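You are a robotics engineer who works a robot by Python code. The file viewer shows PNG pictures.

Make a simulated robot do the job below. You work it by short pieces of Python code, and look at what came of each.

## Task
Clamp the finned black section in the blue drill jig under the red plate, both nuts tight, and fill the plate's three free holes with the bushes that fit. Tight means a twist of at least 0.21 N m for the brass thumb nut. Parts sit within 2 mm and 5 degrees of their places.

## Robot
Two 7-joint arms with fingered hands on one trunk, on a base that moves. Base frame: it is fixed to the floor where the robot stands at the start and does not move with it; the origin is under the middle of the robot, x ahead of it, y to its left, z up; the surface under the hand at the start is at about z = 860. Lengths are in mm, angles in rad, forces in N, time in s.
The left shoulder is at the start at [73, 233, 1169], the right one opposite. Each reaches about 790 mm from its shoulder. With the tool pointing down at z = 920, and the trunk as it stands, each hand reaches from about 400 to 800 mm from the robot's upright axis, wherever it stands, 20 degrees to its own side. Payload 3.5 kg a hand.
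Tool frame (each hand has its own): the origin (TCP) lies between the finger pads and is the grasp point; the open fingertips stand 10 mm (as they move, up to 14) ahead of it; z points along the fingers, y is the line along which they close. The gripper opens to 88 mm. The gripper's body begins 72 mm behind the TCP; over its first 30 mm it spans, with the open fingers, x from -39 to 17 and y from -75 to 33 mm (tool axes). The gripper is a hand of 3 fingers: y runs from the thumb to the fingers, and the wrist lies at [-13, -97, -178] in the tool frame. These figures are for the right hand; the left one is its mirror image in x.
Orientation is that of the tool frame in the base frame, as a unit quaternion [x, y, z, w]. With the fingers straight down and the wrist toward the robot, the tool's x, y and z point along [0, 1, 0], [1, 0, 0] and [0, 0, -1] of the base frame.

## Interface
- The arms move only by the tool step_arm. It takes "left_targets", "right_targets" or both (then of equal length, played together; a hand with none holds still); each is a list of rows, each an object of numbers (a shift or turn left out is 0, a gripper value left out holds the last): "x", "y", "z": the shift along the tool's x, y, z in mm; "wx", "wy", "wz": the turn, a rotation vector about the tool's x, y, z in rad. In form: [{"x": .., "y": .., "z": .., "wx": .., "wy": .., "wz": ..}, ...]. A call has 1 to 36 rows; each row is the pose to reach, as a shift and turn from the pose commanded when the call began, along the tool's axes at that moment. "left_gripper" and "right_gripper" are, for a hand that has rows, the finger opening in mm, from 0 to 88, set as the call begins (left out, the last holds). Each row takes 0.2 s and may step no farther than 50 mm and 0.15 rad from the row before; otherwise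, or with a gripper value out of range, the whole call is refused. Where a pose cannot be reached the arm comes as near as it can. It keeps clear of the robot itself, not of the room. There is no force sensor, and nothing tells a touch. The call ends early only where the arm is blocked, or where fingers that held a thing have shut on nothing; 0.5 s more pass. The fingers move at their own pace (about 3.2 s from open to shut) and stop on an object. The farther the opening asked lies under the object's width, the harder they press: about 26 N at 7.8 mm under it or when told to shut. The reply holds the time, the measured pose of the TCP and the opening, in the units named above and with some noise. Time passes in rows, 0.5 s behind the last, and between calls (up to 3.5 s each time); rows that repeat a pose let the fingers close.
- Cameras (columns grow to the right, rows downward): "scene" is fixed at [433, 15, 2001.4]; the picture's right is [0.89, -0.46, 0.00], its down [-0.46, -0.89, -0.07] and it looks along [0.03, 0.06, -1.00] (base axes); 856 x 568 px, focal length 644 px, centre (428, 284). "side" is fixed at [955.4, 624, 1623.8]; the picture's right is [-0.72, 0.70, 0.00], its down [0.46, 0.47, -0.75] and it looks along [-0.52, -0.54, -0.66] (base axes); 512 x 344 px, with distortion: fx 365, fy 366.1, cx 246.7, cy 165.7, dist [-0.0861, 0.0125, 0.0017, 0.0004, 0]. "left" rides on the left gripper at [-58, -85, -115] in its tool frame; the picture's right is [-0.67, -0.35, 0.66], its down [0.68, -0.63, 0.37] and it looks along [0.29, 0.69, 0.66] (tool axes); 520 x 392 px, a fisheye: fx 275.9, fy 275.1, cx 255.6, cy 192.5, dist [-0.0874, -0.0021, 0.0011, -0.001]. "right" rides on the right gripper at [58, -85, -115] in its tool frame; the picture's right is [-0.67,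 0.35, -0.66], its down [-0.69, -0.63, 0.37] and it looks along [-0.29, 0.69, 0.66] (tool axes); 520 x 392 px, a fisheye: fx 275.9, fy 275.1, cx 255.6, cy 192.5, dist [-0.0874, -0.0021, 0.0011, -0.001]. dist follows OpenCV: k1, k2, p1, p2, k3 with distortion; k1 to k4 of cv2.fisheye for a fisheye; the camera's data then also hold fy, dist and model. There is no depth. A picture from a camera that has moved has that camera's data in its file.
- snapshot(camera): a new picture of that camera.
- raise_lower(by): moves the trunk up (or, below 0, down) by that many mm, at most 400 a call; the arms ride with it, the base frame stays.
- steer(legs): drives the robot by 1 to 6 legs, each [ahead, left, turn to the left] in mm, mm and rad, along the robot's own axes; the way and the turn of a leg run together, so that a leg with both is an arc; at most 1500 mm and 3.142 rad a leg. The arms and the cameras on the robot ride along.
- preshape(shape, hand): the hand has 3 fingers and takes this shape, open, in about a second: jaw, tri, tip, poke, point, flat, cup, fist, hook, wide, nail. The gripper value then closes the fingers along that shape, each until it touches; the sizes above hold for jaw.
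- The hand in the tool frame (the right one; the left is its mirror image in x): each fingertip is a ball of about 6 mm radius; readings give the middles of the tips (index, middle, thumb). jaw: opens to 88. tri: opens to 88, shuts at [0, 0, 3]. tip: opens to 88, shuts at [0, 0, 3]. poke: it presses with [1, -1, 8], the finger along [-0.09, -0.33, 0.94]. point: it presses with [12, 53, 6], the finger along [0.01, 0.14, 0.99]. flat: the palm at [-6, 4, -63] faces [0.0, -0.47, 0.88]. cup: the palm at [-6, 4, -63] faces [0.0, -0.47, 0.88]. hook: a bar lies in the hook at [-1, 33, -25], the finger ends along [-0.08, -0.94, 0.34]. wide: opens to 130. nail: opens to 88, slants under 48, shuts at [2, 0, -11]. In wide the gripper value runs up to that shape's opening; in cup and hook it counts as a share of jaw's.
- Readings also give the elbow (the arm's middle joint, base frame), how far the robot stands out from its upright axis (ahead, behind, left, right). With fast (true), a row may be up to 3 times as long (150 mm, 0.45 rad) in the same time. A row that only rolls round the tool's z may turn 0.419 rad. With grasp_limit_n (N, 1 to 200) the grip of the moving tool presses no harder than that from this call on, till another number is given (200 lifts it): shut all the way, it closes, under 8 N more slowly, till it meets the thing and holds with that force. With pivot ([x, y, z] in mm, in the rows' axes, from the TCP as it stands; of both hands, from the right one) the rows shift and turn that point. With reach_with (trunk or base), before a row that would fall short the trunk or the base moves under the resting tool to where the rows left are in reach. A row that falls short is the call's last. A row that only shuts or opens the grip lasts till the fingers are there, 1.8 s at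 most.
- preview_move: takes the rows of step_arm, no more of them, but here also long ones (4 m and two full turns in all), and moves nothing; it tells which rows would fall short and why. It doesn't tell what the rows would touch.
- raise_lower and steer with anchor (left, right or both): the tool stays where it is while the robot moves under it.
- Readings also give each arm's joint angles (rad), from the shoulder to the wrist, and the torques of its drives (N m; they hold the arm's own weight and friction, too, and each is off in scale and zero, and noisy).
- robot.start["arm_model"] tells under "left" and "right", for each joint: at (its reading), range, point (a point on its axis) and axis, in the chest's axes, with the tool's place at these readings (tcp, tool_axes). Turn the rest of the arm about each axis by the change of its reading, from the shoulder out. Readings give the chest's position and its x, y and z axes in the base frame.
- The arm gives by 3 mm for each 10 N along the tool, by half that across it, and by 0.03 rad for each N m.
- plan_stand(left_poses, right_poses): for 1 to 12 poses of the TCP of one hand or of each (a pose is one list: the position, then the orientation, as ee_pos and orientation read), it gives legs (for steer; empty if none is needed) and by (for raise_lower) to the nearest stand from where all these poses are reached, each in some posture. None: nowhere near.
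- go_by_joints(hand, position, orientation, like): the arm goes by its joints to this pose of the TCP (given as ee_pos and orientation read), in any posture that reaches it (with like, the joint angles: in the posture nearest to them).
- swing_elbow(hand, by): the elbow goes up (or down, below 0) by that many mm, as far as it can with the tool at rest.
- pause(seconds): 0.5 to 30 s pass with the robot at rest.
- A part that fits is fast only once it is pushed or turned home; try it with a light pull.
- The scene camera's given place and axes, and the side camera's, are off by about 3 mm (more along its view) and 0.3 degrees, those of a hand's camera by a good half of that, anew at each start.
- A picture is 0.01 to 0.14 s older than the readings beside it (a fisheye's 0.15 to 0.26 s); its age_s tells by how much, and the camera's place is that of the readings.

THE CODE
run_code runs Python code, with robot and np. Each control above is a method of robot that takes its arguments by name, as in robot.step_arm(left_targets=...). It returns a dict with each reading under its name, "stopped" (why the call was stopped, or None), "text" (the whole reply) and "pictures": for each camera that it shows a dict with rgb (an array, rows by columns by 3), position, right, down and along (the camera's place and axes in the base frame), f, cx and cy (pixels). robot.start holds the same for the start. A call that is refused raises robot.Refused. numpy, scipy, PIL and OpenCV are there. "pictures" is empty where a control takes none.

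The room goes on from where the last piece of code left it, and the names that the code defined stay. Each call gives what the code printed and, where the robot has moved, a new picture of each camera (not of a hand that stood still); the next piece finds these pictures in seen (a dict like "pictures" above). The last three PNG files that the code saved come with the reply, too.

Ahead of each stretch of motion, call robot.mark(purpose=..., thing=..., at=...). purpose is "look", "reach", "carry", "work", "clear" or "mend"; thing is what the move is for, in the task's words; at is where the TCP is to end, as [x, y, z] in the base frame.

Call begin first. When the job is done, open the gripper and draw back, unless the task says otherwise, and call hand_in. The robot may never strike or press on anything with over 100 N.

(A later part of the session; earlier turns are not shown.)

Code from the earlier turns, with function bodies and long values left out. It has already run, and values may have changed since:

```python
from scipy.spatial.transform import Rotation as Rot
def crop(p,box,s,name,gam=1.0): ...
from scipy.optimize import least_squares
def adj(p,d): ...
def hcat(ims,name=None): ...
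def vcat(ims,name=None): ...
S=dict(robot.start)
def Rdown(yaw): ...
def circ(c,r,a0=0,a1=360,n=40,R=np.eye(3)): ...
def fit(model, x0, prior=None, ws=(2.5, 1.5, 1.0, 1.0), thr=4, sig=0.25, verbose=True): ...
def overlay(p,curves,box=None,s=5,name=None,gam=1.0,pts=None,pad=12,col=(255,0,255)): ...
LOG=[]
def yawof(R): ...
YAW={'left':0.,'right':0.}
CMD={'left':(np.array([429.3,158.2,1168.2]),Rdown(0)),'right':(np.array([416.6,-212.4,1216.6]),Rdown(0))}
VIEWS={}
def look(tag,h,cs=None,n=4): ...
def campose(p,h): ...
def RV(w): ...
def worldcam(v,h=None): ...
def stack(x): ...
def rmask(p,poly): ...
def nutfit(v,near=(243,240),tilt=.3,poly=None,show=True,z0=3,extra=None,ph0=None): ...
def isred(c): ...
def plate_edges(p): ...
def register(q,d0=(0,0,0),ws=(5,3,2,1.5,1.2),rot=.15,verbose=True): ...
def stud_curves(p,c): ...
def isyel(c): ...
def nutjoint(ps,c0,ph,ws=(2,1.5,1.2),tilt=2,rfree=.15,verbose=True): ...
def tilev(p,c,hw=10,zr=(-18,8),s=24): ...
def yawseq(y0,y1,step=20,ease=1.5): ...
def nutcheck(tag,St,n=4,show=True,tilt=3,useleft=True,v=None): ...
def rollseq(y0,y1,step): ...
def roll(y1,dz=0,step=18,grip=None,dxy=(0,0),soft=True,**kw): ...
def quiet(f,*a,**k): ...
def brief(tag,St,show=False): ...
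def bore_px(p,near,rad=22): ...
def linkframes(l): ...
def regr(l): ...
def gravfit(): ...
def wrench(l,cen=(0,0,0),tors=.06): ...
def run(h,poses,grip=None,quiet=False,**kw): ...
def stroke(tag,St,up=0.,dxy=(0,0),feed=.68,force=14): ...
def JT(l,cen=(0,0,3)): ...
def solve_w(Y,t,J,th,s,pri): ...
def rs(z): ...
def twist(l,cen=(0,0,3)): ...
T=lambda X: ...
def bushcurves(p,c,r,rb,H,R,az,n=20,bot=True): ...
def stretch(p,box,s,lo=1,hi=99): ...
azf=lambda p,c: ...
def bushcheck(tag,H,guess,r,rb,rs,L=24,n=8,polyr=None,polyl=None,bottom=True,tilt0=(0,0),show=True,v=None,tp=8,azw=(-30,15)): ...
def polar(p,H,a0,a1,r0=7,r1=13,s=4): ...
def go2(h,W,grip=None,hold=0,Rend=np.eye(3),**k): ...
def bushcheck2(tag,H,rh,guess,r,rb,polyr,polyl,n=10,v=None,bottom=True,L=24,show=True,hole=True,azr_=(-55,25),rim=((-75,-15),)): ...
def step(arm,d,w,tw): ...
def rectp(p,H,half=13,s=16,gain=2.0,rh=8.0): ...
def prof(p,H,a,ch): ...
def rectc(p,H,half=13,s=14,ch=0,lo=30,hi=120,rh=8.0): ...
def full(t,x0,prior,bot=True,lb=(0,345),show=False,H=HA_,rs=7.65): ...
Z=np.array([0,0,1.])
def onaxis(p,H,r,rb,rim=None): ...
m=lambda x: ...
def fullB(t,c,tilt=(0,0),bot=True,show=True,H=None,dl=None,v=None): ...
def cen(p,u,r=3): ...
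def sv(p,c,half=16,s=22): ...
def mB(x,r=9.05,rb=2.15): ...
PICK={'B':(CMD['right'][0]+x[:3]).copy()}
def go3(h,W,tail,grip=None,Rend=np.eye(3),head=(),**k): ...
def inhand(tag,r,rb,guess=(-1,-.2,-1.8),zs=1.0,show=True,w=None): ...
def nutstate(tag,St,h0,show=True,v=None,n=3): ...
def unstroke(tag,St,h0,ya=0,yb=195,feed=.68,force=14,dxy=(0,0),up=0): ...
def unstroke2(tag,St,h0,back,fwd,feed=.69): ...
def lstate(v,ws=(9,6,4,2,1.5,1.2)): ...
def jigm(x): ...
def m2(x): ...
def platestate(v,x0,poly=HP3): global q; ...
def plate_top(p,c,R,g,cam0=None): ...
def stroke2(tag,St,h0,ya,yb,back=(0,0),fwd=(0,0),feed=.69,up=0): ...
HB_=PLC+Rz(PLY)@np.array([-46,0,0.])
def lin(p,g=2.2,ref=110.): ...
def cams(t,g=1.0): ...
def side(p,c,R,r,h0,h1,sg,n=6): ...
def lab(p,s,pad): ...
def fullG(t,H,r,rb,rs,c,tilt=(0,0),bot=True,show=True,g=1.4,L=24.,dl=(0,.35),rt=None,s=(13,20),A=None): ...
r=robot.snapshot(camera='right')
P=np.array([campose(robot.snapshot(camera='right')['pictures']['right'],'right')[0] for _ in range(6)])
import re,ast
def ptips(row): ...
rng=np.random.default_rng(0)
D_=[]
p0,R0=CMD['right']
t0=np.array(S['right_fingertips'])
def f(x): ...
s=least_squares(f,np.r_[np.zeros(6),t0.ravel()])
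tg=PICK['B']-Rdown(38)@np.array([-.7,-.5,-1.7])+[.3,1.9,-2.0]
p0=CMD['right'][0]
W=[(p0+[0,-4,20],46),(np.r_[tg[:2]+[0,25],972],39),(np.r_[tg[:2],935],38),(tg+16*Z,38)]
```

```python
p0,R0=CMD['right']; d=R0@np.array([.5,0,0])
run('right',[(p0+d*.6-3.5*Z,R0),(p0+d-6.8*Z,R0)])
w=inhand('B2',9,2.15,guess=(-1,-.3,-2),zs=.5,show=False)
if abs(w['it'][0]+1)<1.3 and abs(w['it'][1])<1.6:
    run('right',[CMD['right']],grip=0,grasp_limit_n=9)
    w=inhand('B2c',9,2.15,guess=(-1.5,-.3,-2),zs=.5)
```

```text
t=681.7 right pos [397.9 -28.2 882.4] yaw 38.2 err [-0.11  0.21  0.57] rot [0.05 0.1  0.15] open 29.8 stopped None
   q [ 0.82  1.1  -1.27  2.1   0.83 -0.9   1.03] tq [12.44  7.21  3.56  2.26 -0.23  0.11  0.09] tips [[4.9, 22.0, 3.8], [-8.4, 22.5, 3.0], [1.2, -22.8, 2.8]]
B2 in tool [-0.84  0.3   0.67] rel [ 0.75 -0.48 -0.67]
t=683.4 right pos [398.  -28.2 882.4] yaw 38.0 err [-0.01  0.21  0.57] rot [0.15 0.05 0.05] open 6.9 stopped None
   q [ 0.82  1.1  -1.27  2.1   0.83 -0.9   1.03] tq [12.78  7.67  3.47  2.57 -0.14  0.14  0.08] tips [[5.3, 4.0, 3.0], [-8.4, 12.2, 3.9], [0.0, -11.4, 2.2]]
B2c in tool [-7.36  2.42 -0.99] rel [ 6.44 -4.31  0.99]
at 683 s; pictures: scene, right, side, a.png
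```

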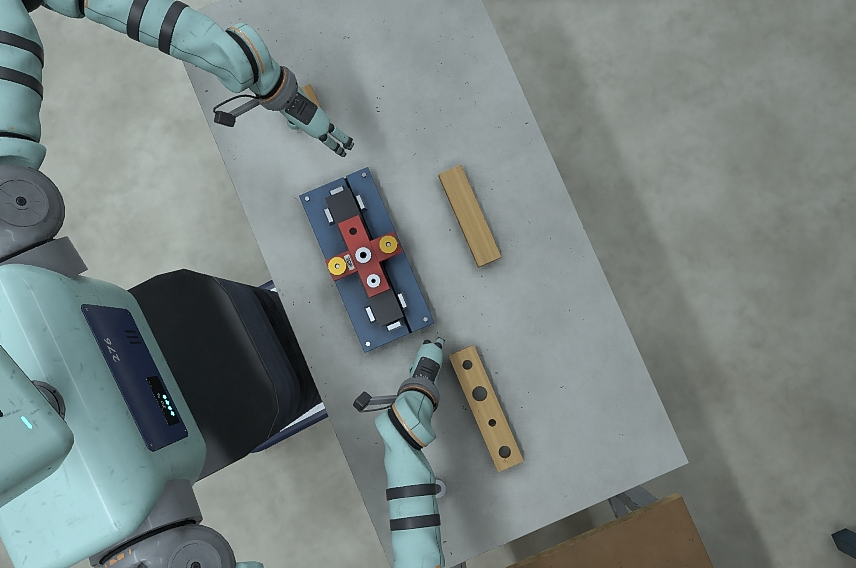

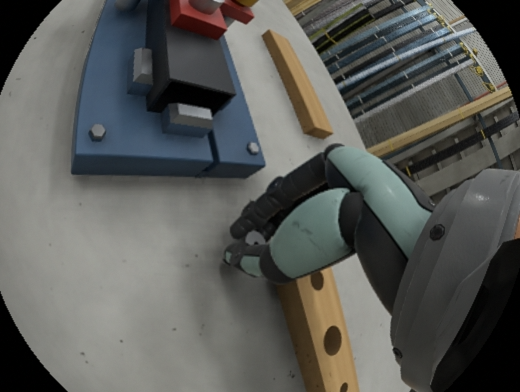

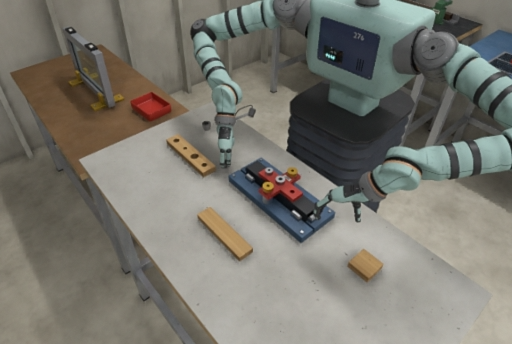

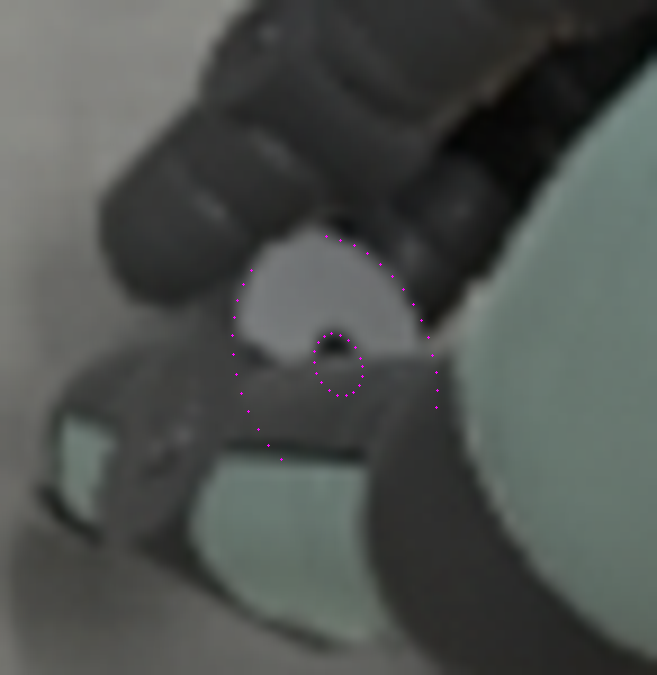

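```python
for t in ['b1','b1b','b2','b3','b4','b5','b6','bd','bd2','B1','B2','B2c']:
    v=VIEWS[t]; it_=v.get('it'); 
    if 'top' in v: it_=v['Rt'].T@(v['top']-v['tcp'])
    print(t,v['cmd'][0],v['pose'][0],it_,v['S'].get('right_opening'),v['S']['right_fingertips'],v['S']['right_shape'])
v=look('B2d','right',['right','side'],12)
box=(205,205,285,290)
hcat([crop(VIEWS[t]['right'],box,5,None,.7) for t in ('b2','b3','bd','B2d')],'a.png')
hcat([crop(VIEWS[t]['right'],box,5,None,.7) for t in ('b1b','bd2','B1','B2')],'b.png')
print(twist(LOG[-1]))
```

```text
b1 [ 448.09 -179.21  917.88] [ 448.7 -177.9  917.6] None 30.9 [[5.0, 20.9, 3.0], [-11.1, 20.6, 2.6], [0.0, -21.6, 2.4]] jaw
b1b [ 448.54 -180.3   891.29] [ 448.5 -179.2  890.1] None 31.2 [[5.0, 20.9, 3.0], [-11.1, 20.6, 2.6], [0.0, -21.6, 2.4]] jaw
b2 [ 448.54 -180.3   891.29] [ 448.1 -179.6  890.3] None 8.0 [[5.8, 11.3, 4.1], [-10.3, 6.8, 2.8], [0.2, -12.8, 3.3]] jaw
b3 [378.49 123.79 949.9 ] [379.5 126.3 950.1] [ 0.91  0.64 -2.32] 8.7 [[6.3, 11.3, 2.4], [-9.9, 6.9, 3.0], [0.2, -12.8, 3.3]] jaw
b4 [379.45 125.44 943.88] [380.3 128.  945.2] [ 1.15  0.13 -3.28] 8.1 [[4.9, 10.7, 2.9], [-9.4, 6.4, 3.6], [0.2, -12.8, 3.3]] jaw
b5 [379.73 124.06 942.99] [379.  126.8 944.2] [ 1.02  0.51 -3.17] 8.7 [[6.6, 11.1, 3.2], [-9.4, 6.4, 3.6], [0.2, -12.8, 3.3]] jaw
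b6 [378.95 123.83 942.58] [379.1 127.  943.5] [ 2.08  0.49 -4.15] 8.2 [[6.6, 11.1, 3.2], [-9.2, 4.5, 3.1], [0.0, -13.9, 1.8]] jaw
bd [399.84 -33.58 886.7 ] [399.6 -32.7 885. ] None 7.8 [[5.1, 11.1, 2.5], [-9.2, 4.3, 1.7], [-1.1, -12.1, 2.9]] jaw
bd2 [400.3  -34.24 880.75] [400.5 -32.9 878.7] None 29.8 [[4.8, 21.2, 3.5], [-8.9, 20.9, 2.2], [0.4, -22.1, 3.1]] jaw
B1 [398.32 -28.81 888.63] [399.  -28.2 889.4] [-0.14 -0.68  4.29] 29.8 [[4.9, 22.0, 3.8], [-8.4, 22.5, 3.0], [1.2, -22.8, 2.8]] jaw
B2 [398.01 -28.41 881.83] [397.9 -28.2 882.4] [-0.84  0.3   0.67] 29.8 [[4.9, 22.0, 3.8], [-8.4, 22.5, 3.0], [1.2, -22.8, 2.8]] jaw
B2c [398.01 -28.41 881.83] [398.  -28.2 882.4] [-7.36  2.42 -0.99] 6.9 [[5.3, 4.0, 3.0], [-8.4, 12.2, 3.9], [0.0, -11.4, 2.2]] jaw
(array([ 0.06, -0.35, -0.12,  0.  , -0.  , -0.02]), np.float64(0.048), 0.5)
at 683 s; pictures: a.png, b.png
```

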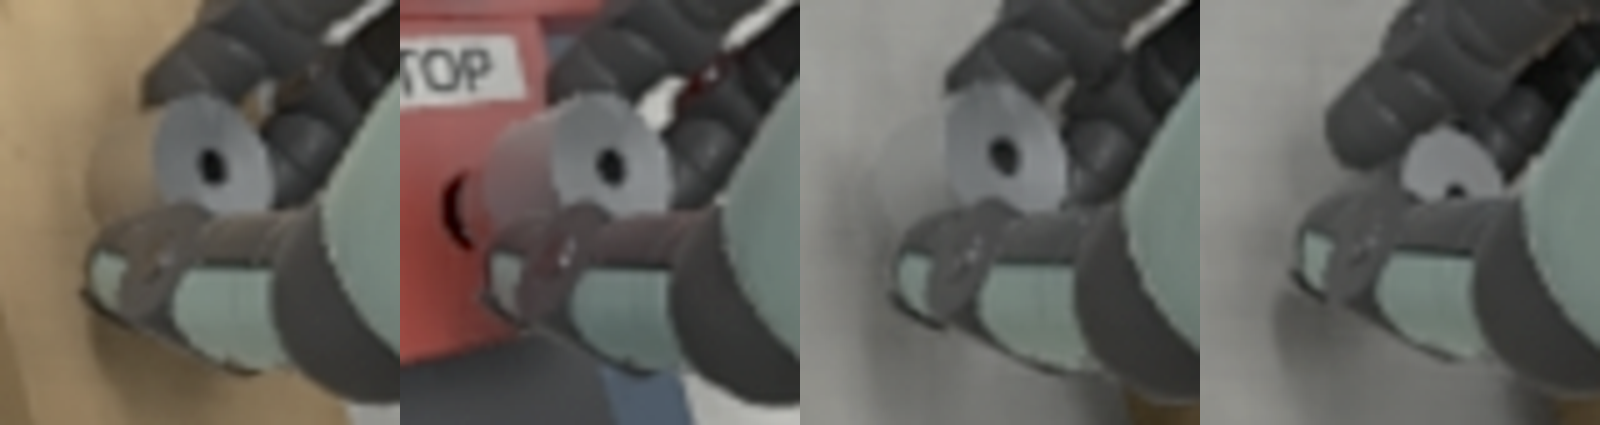

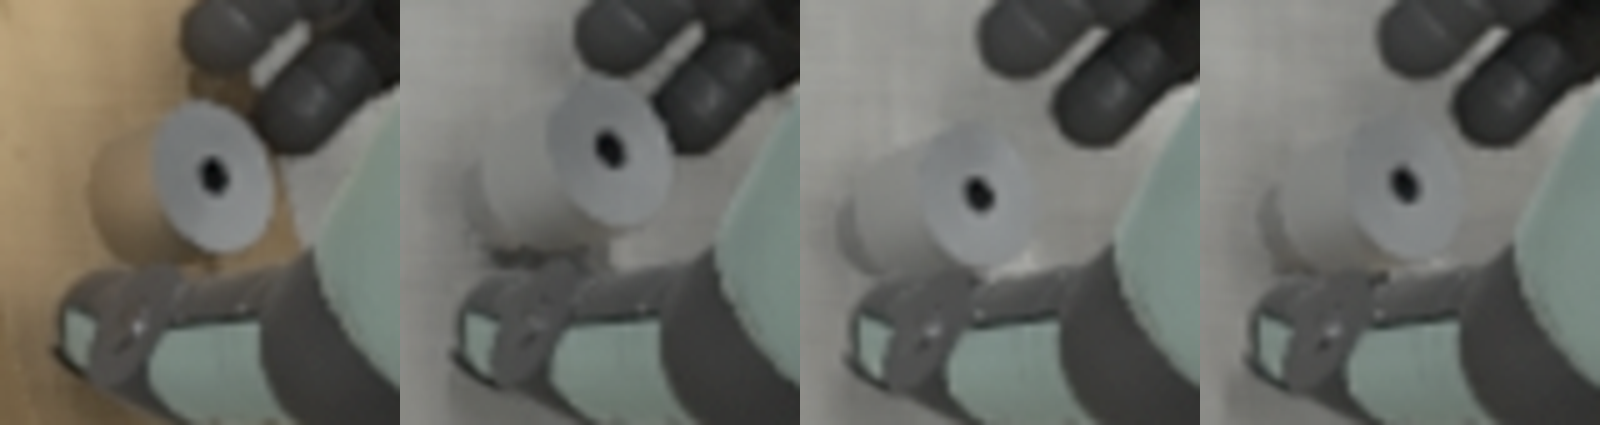

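```python
q=worldcam(v,'right'); pt,Rt=campose(v['right'],'right'); c0=VIEWS['B2c']['rel']; az=azf(q,pt+c0)
m=lambda x:[(q,circ(pt+x[:3],r_,az+a,az+b,n_,RV([x[3],x[4],0]))) for r_,a,b,n_ in ((2.1,-150,-40,6),(9,-60,-25,6),(9,-165,-100,10))]
x=fit(m,np.r_[c0,0,0],prior=[3,3,.7,15,15],ws=(2,1.5,1,.8),thr=2); print(Rt.T@x[:3])
if np.hypot(*x[3:])<17:
    robot.mark(purpose='mend',thing='bush for the left hole',at=[float(a) for a in CMD['right'][0]+CMD['right'][1]@[-7,0,0]])
    run('right',[CMD['right'],CMD['right']],grip=28)
    w=inhand('B2e',9,2.15,guess=(-5,.5,-2),zs=.3)
```

```text
fit [ 6.36 -4.12  1.11  1.05  3.33] 
 sd [0.66 0.09 0.67 1.63 0.84] n 27 med px 0.07
[-7.17  2.47 -1.12]
t=685.0 right pos [397.9 -28.1 882.5] yaw 38.0 err [-0.11  0.31  0.67] rot [0.15 0.05 0.05] open 27.4 stopped None
   q [ 0.82  1.1  -1.27  2.1   0.83 -0.9   1.03] tq [12.92  7.44  3.41  2.64 -0.19  0.14  0.13] tips [[4.0, 20.2, 2.8], [-10.1, 20.1, 3.1], [-0.4, -20.8, 2.4]]
B2e in tool [-6.64 -0.17 -1.98] rel [ 3.96 -5.33  1.98]
at 685 s; pictures: scene, right, side, a.png
```

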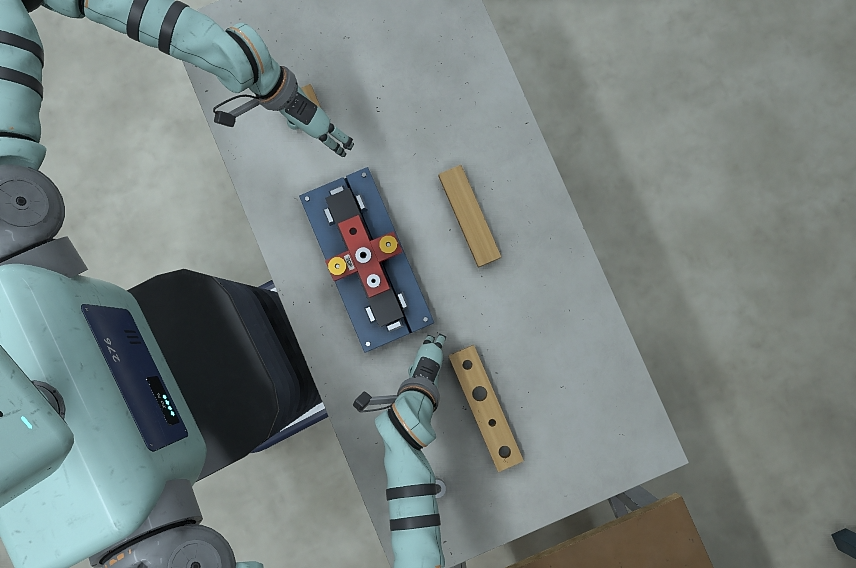

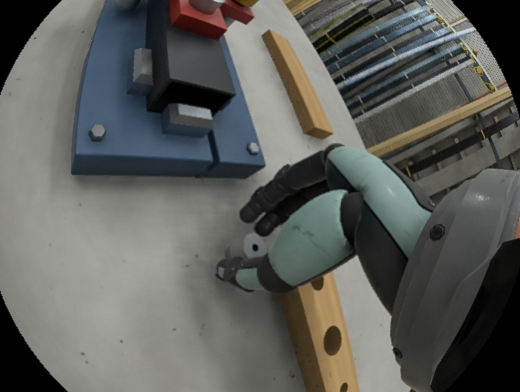

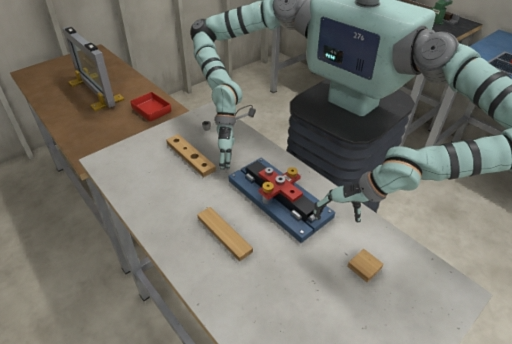

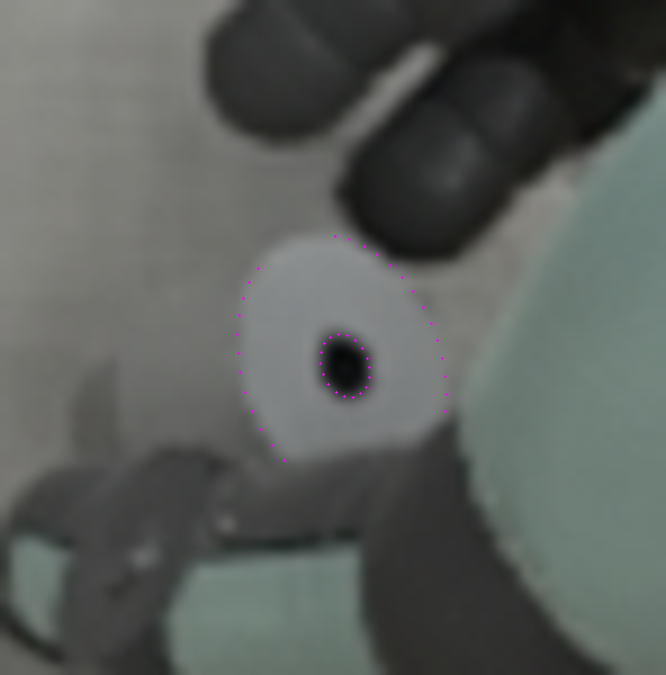

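```python
p0,R0=CMD['right']; d=R0@np.array([-7.9,-.1,.5])
run('right',[(p0+d*.6,R0),(p0+d,R0),(p0+d,R0)])
w=inhand('B2f',9,2.15,guess=(1,0,-2.3),zs=.3,show=False)
if abs(w['it'][0]-1.3)<1.1 and abs(w['it'][1])<1.6:
    run('right',[CMD['right']],grip=0,grasp_limit_n=9)
    w=inhand('B2g',9,2.15,guess=(1,0,-2.3),zs=.3)
```

```text
t=685.9 right pos [402.3 -34.5 881.2] yaw 38.2 err [-0.5   0.2  -0.13] rot [0.05 0.1  0.15] open 27.4 stopped None
   q [ 0.83  1.11 -1.27  2.08  0.85 -0.87  1.  ] tq [13.28  8.4   3.56  2.68 -0.2   0.12  0.1 ] tips [[4.0, 20.2, 2.8], [-10.1, 20.1, 3.1], [-0.4, -20.8, 2.4]]
B2f in tool [ 0.96  0.3  -2.38] rel [-0.35  0.95  2.38]
t=687.7 right pos [402.3 -34.5 881.1] yaw 38.0 err [-0.5   0.2  -0.23] rot [ 0.05 -0.15  0.05] open 11.9 stopped None
   q [ 0.83  1.11 -1.27  2.08  0.85 -0.87  1.  ] tq [13.38  7.96  3.18  2.52 -0.15  0.21  0.11] tips [[5.1, 13.5, 3.7], [-8.9, 5.2, 3.4], [-0.3, -12.9, 2.4]]
B2g in tool [ 4.2   0.38 -2.73] rel [-2.29  3.55  2.72]
at 688 s; pictures: scene, right, side, a.png
```

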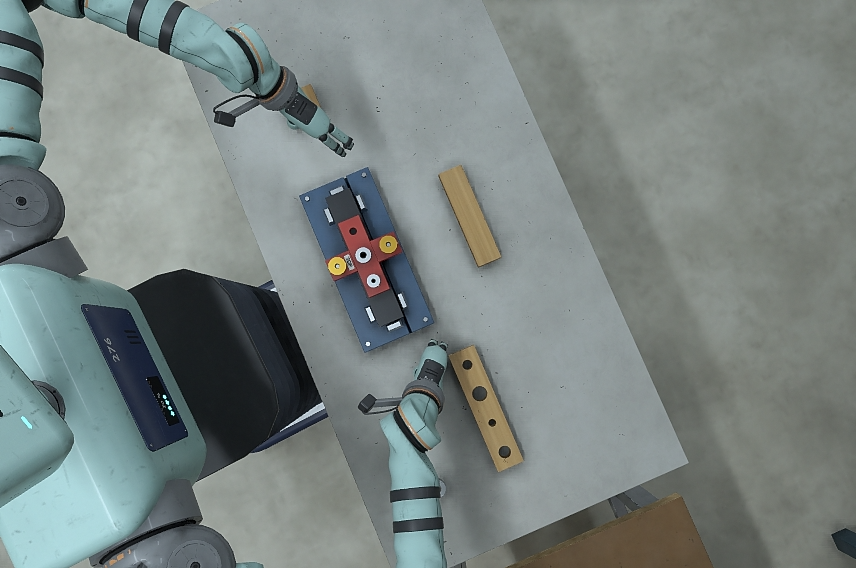

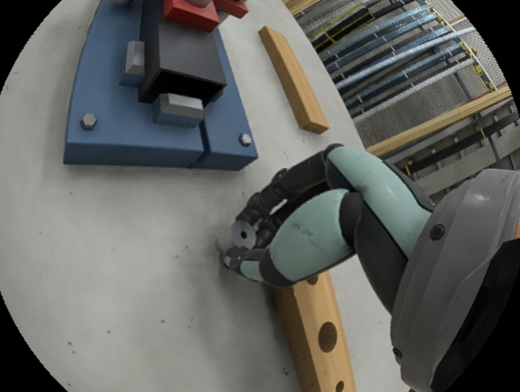

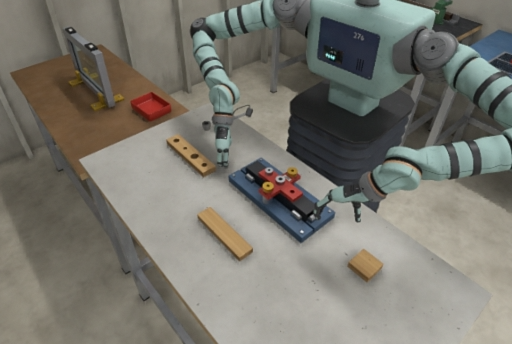

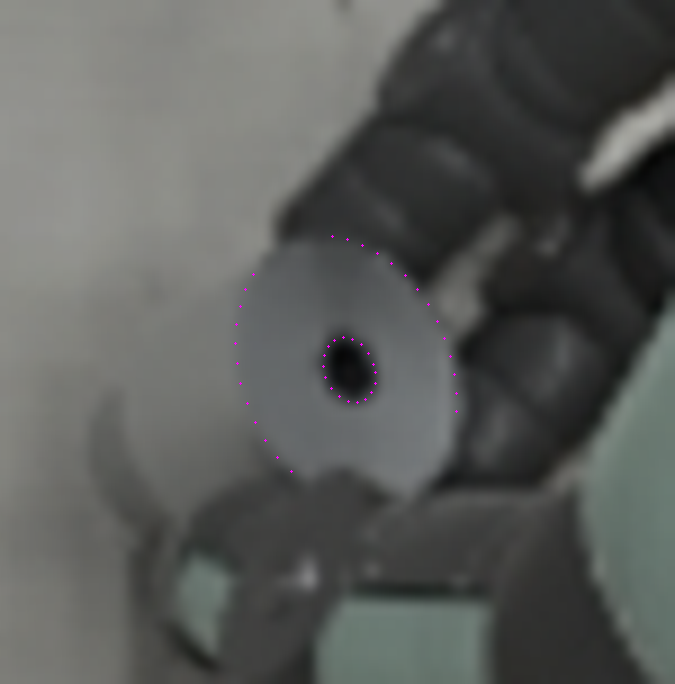

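```python
it=np.array([4.2,.4,-2.7]); yw=40
tg=HB_+28.5*Z-Rdown(yw)@it-np.array([3.5,-.1,-.1]); print(tg)
robot.mark(purpose='carry',thing='bush for the left hole',at=[float(a) for a in tg-15*Z])
p0=CMD['right'][0]
W=[(np.r_[p0[:2]+[0,6],945],38),(np.r_[tg[:2]+[6,-165],981],39),(np.r_[tg[:2]+[0,-10],981],40),(tg+14*Z,yw)]
go3('right',W,[-7*Z,-12*Z,-14*Z,-14*Z],head=[5*Z,14*Z])
v=look('B3','right',['right','left'],12)
w=inhand('B3',9,2.15,guess=it,w=v,show=False,zs=.4)
qr,ql=cams('B3'); c=v['tcp']+v['Rt']@v['it']; print(c-HB_)
hcat([overlay(p,[circ(HB_,6.35,n=24),circ(c,9,n=24),circ(c,2.15,n=10),circ(c-23*Z,6,azf(p,c)-90,azf(p,c)+90,13)],s=s_,gam=.8,pad=pad) for p,s_,pad in ((qr,12,10),(ql,14,8))],'a.png')
print(twist(LOG[-1]))
```

```text
[388.54 214.49 949.6 ]
t=692.3 right pos [388.2 214.1 949.7] yaw 40.1 err [-0.34 -0.39  0.1 ] rot [0.05 0.1  0.1 ] open 6.2 stopped None
   q [ 1.22  0.42 -1.35  1.88  1.04 -1.43  1.51] tq [16.5   2.49  4.47  2.03 -0.34 -0.01  0.05] tips [[6.4, 12.2, 3.0], [-9.9, 2.4, 2.3], [0.6, -11.0, 2.7]]
B3 in tool [ 5.14  0.39 -2.52] rel [-3.    4.19  2.52]
[-0.95  0.05 26.58]
(array([-0.16, -0.26, -0.87,  0.01,  0.01, -0.06]), np.float64(0.048), 1.7)
at 692 s; pictures: scene, right, side, a.png
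```

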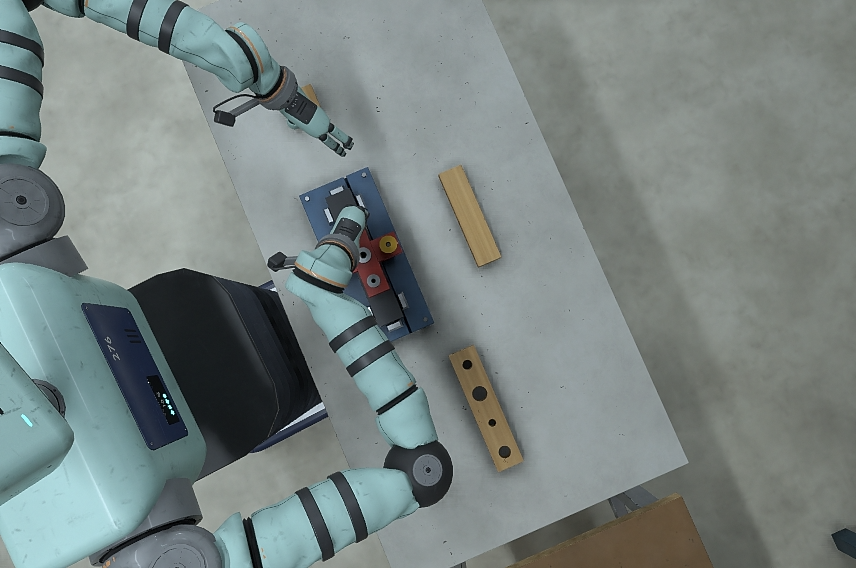

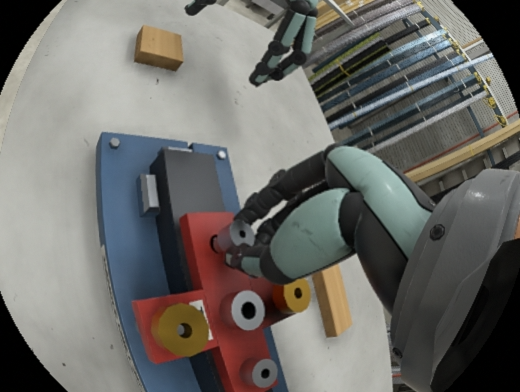

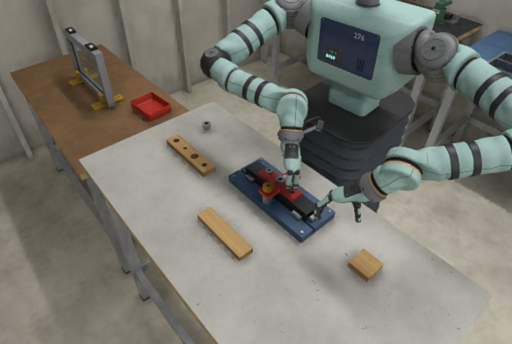

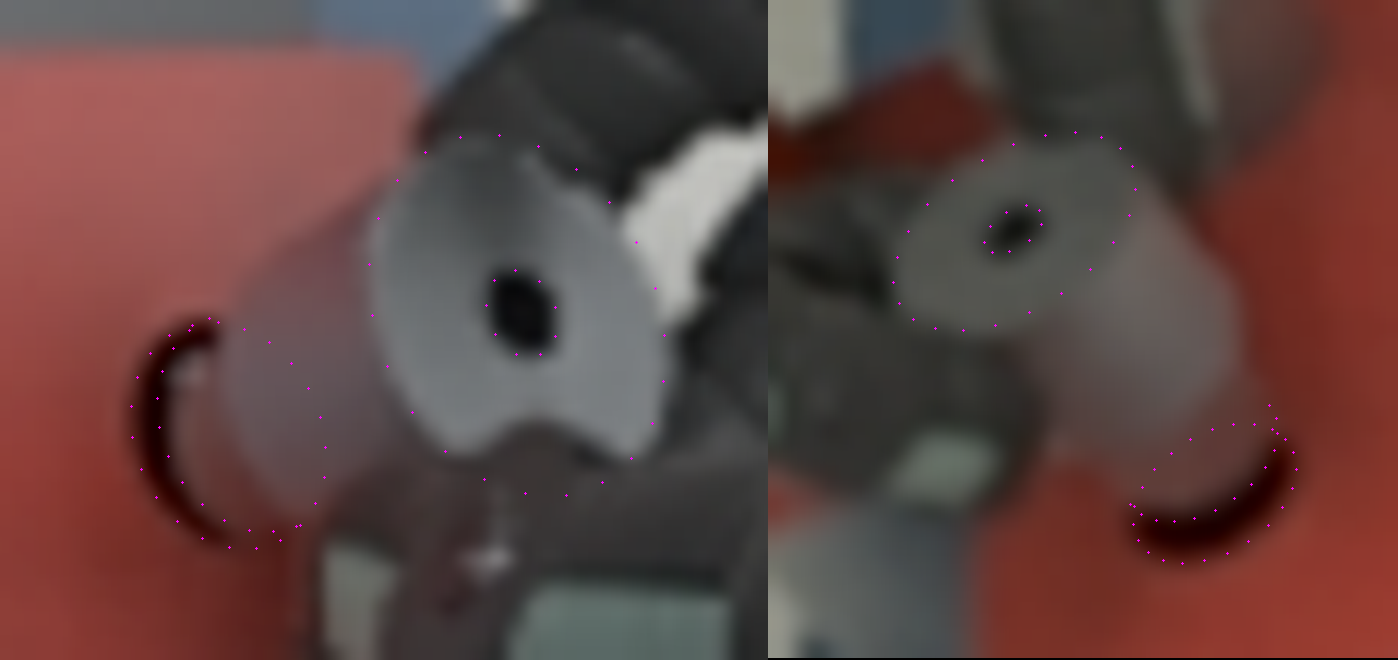

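```python
HOLES_ON='FN'
qr,ql=cams('B3'); print(qr['regx'],ql['regx'])
for nm,p in (('r',lin(qr,1.4)),('l',lin(ql,1.4))):
    az=azf(p,HB_); rr=6.4 if nm=='r' else 6.17
    x=fit(lambda y:[(p,circ(HB_+np.r_[y[:2],0],rr,az-80,az+(45 if nm=='r' else 80),24))],[0,0],prior=[2,2],ws=(1.2,1,.8),verbose=False); print(nm,'B',x,fit.sd)
AB=dict(bore=(0,335),near=(-70,30),far=(-230,-160),hb=(-88,20),lfar=(120,300),lbot=(-70,70),rbot=(-75,35),shank=(-1,1))
for g in (1,2,1.4): w=fullG('B3',HB_,9,2.15,6,(-.9,0,26.7),g=g,L=22.8,rt=6,s=(13,16),A=AB,dl=(0,.15))
```

```text
[ 2.16 -1.59 -4.36 -0.01  0.05  0.26] [ 1.57 -1.11 -1.4   0.01  0.    0.3 ]
r B [-0.09  0.08] [0.05 0.07]
l B [-0.03  0.26] [0.09 0.09]
B3 [-1.08  0.03 26.72 -3.1  -0.97  8.91  2.14 22.73  6.09  6.42] bottom [-0.69 -1.22  3.75] sd [0.1  0.05 0.11 0.38 0.32] 
 in tool [ 5.21  0.29 -2.65] tcp-cmd [ 3.17 -0.76 -1.84]
B3 [-1.07  0.05 26.71 -3.29 -0.9   8.81  2.42 22.53  5.9   6.17] bottom [-0.71 -1.27  3.75] sd [0.11 0.05 0.13 0.36 0.33] 
 in tool [ 5.22  0.31 -2.64] tcp-cmd [ 3.17 -0.76 -1.84]
B3 [-1.07  0.02 26.71 -3.15 -0.96  8.86  2.27 22.59  6.02  6.35] bottom [-0.68 -1.24  3.75] sd [0.1  0.05 0.11 0.35 0.31] 
 in tool [ 5.2   0.29 -2.65] tcp-cmd [ 3.17 -0.76 -1.84]
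at 692 s; pictures: a.png
```

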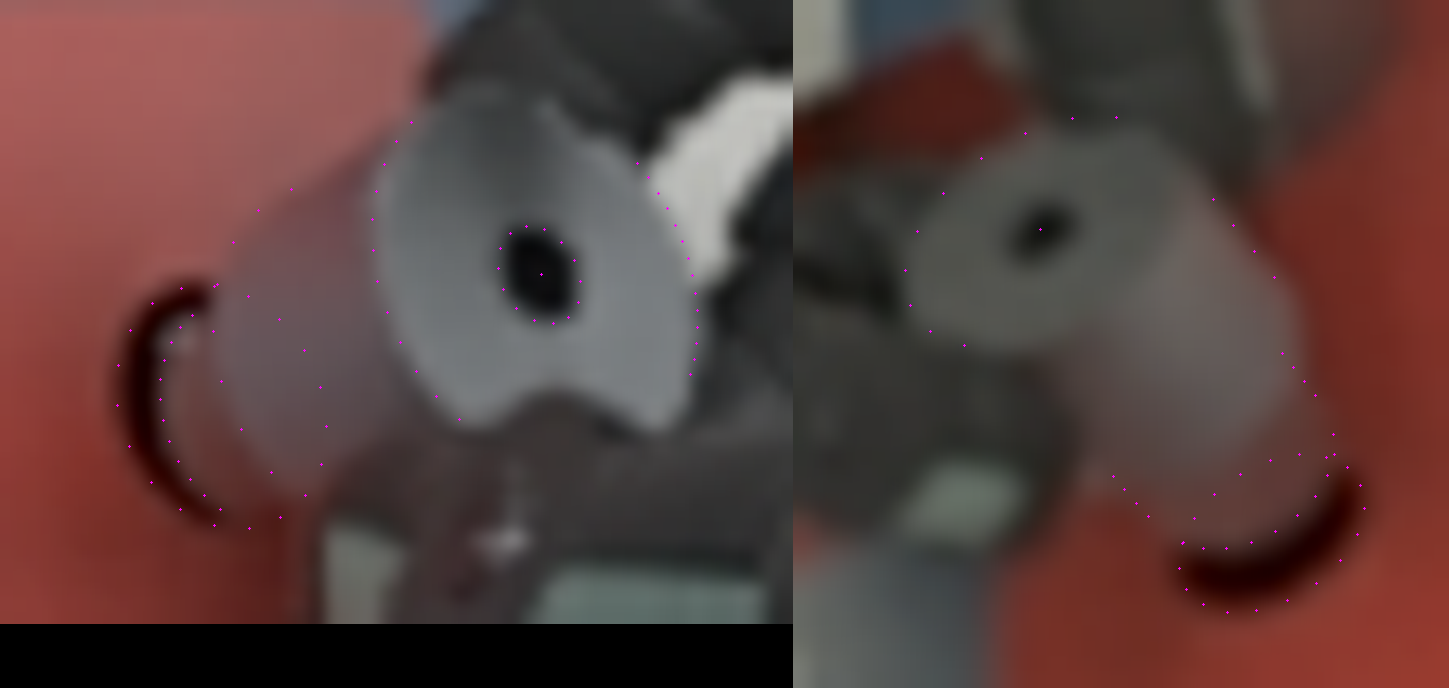

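```python
arm=w['top']-w['tcp']
d=np.array([.95,.05,-2.2]); ww=np.array([3.15,.95,0])
run('right',[step(arm,d*[.6,.6,.4],ww*.6,0),step(arm,d,ww,0),step(arm,d,ww,0)])
print(twist(LOG[-1]))
look('B4','right',['right','left'],12)
w=fullG('B4',HB_,9,2.15,6,(0,0,24.5),L=22.6,rt=6,s=(13,16),A=AB,dl=(0,.15),bot=False)
w=fullG('B4',HB_,9,2.15,6,w['x'][:3],L=22.6,rt=6,s=(13,16),A=AB,dl=(0,.15),bot=False)
```

```text
t=693.2 right pos [388.3 214.3 946.8] yaw 39.9 err [-1.15 -0.4  -0.32] rot [-0.04 -0.25 -0.06] open 7.6 stopped None
   q [ 1.19  0.44 -1.34  1.89  0.99 -1.36  1.49] tq [16.56  1.7   3.95  2.19 -0.34  0.07  0.06] tips [[3.8, 12.1, 3.0], [-9.2, 1.1, 1.8], [0.8, -10.6, 1.9]]
(array([ 0.66,  0.82,  0.66,  0.  , -0.  , -0.02]), np.float64(0.048), 0.7)
B4 [-0.9  -0.18 23.83 -0.68 -0.37  8.86  2.37 22.6   6.    5.82] bottom [-0.75 -0.45  0.83] sd [0.14 0.06 0.15 0.57 0.38] 
 in tool [ 5.64  0.32 -2.62] tcp-cmd [ 2.69 -1.36 -2.5 ]
B4 [-0.9  -0.18 23.82 -0.68 -0.36  8.86  2.37 22.6   6.    5.82] bottom [-0.75 -0.45  0.83] sd [0.14 0.06 0.15 0.57 0.38] 
 in tool [ 5.64  0.32 -2.62] tcp-cmd [ 2.69 -1.36 -2.5 ]
at 693 s; pictures: scene, right, side, a.png
```

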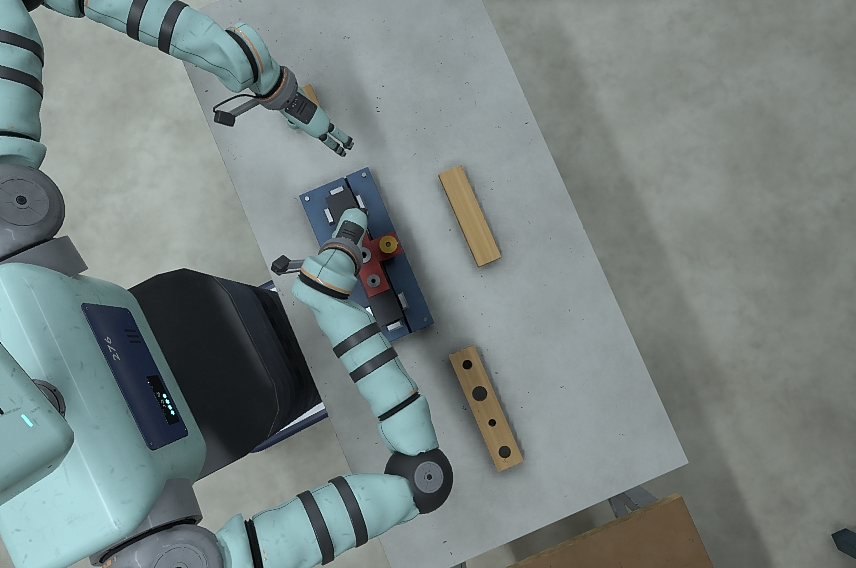

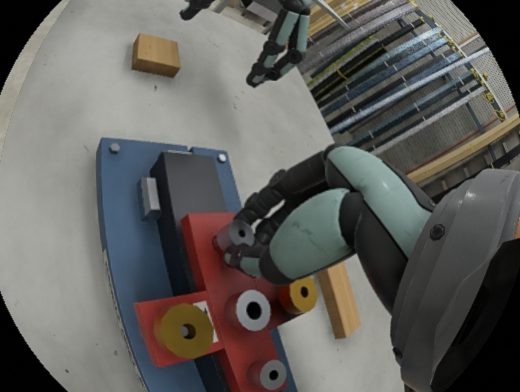

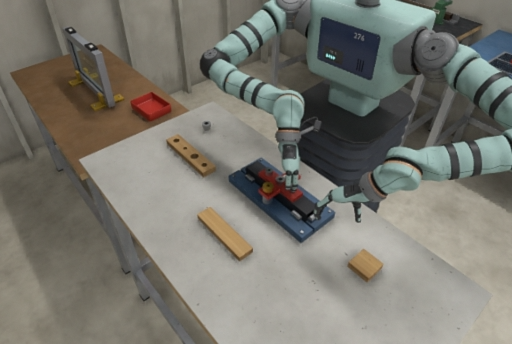

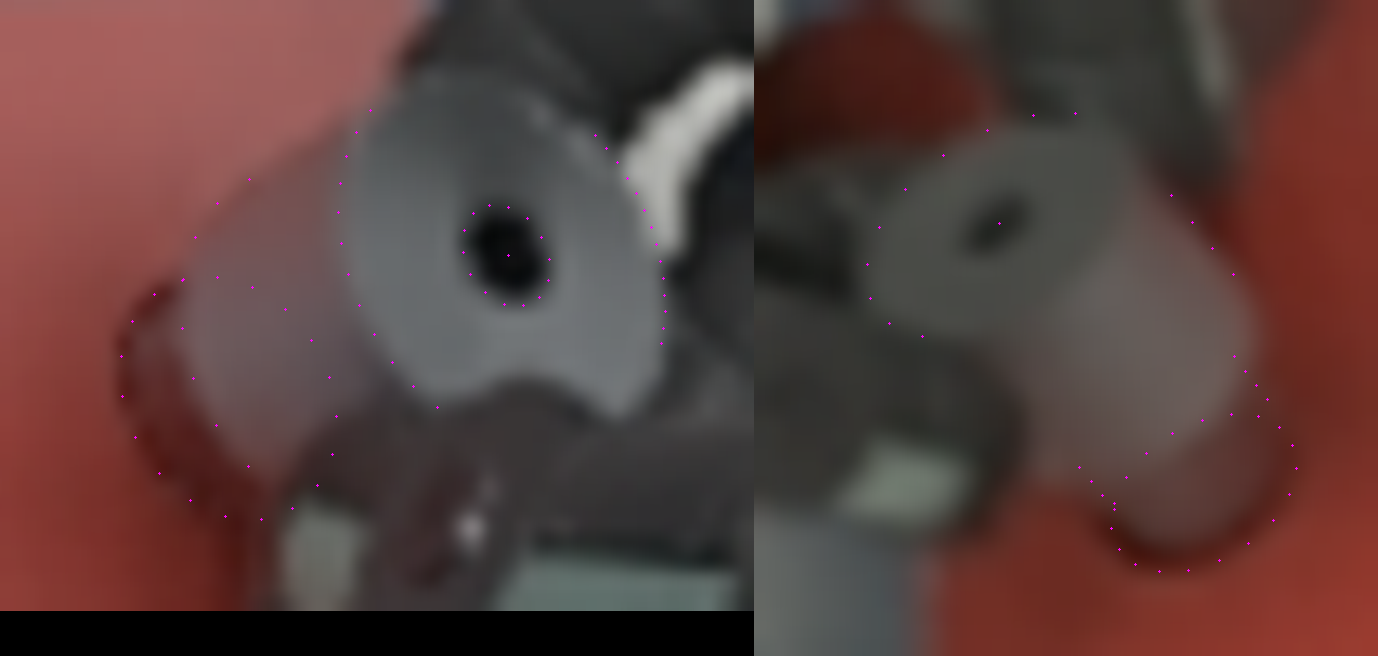

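```python
p0,R0=CMD['right']
d=np.array([.7,.1,0])
run('right',[(p0+d-.7*Z,R0),(p0+d-2.2*Z,R0),(p0+d*[.7,0,0]-4.2*Z,R0)])
print(twist(LOG[-1]))
look('B5','right',['right','left'],10)
for z in (20.5,22.5): w=fullG('B5',HB_,9,2.15,6,(0,0,z),L=22.6,rt=6,s=(13,16),A={**AB,'shank':()},dl=(0,.15),bot=False)
```

```text
t=694.3 right pos [389.4 216.2 946.2] yaw 40.0 err [-0.54  1.5   3.28] rot [ 0.01 -0.15  0.05] open 8.0 stopped None
   q [ 1.18  0.44 -1.34  1.89  0.98 -1.35  1.49] tq [15.53  2.71  3.07  1.63 -0.1  -0.29  0.  ] tips [[3.1, 11.9, 2.7], [-8.6, 1.5, 2.1], [0.8, -10.6, 1.9]]
(array([-0.78, -0.38,  2.94,  0.01,  0.  , -0.01]), np.float64(0.048), 1.2)
B5 [ 0.01 -0.05 22.3  -1.43 -1.57  8.97  2.33 22.6   6.    6.  ] bottom [ 0.64 -0.63 -0.69] sd [0.12 0.06 0.13 0.59 0.43] 
 in tool [ 5.22  0.77 -2.65] tcp-cmd [ 2.49 -1.2   0.15]
B5 [ 0.   -0.05 22.3  -1.43 -1.57  8.97  2.33 22.6   6.    6.  ] bottom [ 0.64 -0.62 -0.68] sd [0.12 0.06 0.13 0.59 0.43] 
 in tool [ 5.23  0.77 -2.65] tcp-cmd [ 2.49 -1.2   0.15]
at 694 s; pictures: scene, side, a.png
```

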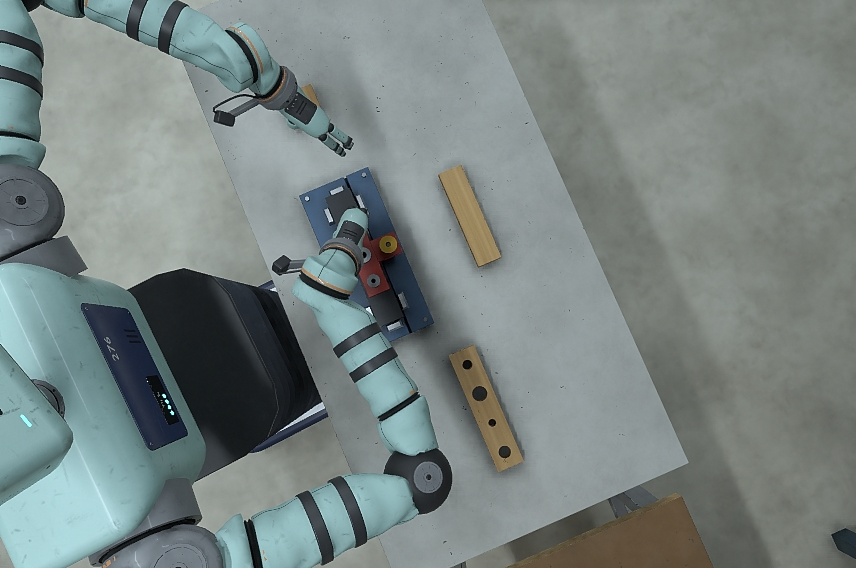

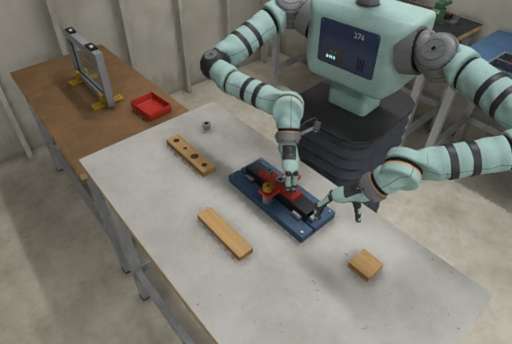

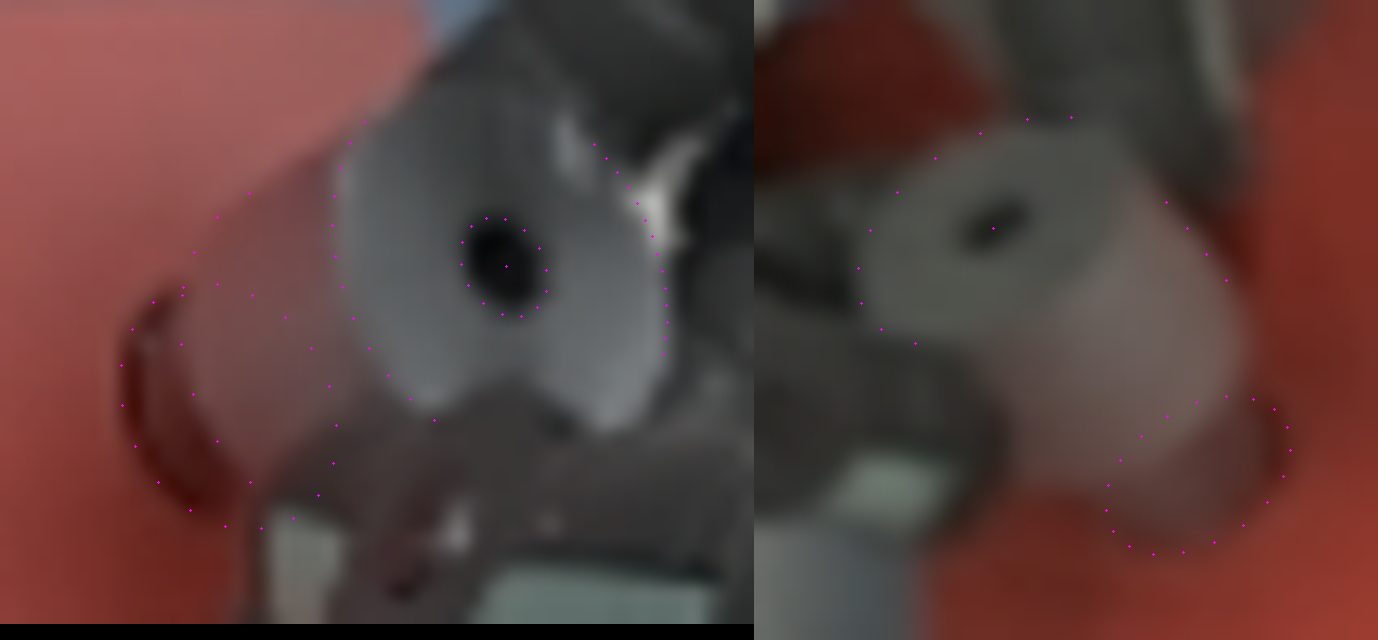

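```python
ims=[]
for t in ('B3','B4','B5'):
    qr,ql=cams(t); ql=adj(ql,np.r_[0,-.15,0,0,0,0]); ims.append(hcat([rectp(qr,HB_,half=10,s=20,gain=2.0,rh=6.35),rectc(qr,HB_,half=10,s=20,lo=20,hi=90,rh=6.35),rectp(ql,HB_,half=10,s=20,gain=2.0,rh=6.35),rectc(ql,HB_,half=10,s=20,lo=20,hi=90,rh=6.35)],None))
vcat(ims,'b.png')
for g in (1,1.4,2): w=fullG('B5',HB_,9,2.15,6,(0,0,22.3),L=22.6,rt=6,s=(13,16),A=AB,dl=(0,.15),bot=False,g=g,show=False)
```

```text
B5 [-0.03 -0.04 22.32 -1.9  -1.52  9.01  2.15 22.6   6.    5.96] bottom [ 0.58 -0.81 -0.65] sd [0.12 0.06 0.13 0.58 0.39] 
 in tool [ 5.26  0.75 -2.67] tcp-cmd [ 2.49 -1.2   0.15]
B5 [-0.   -0.05 22.31 -1.58 -1.41  8.97  2.34 22.6   6.    5.87] bottom [ 0.57 -0.68 -0.68] sd [0.12 0.06 0.13 0.57 0.38] 
 in tool [ 5.23  0.77 -2.65] tcp-cmd [ 2.49 -1.2   0.15]
B5 [ 0.04  0.01 22.27 -1.28 -1.68  8.94  2.51 22.6   6.    5.58] bottom [ 0.71 -0.5  -0.72] sd [0.12 0.06 0.13 0.55 0.38] 
 in tool [ 5.25  0.84 -2.61] tcp-cmd [ 2.49 -1.2   0.15]
at 694 s; pictures: b.png
```

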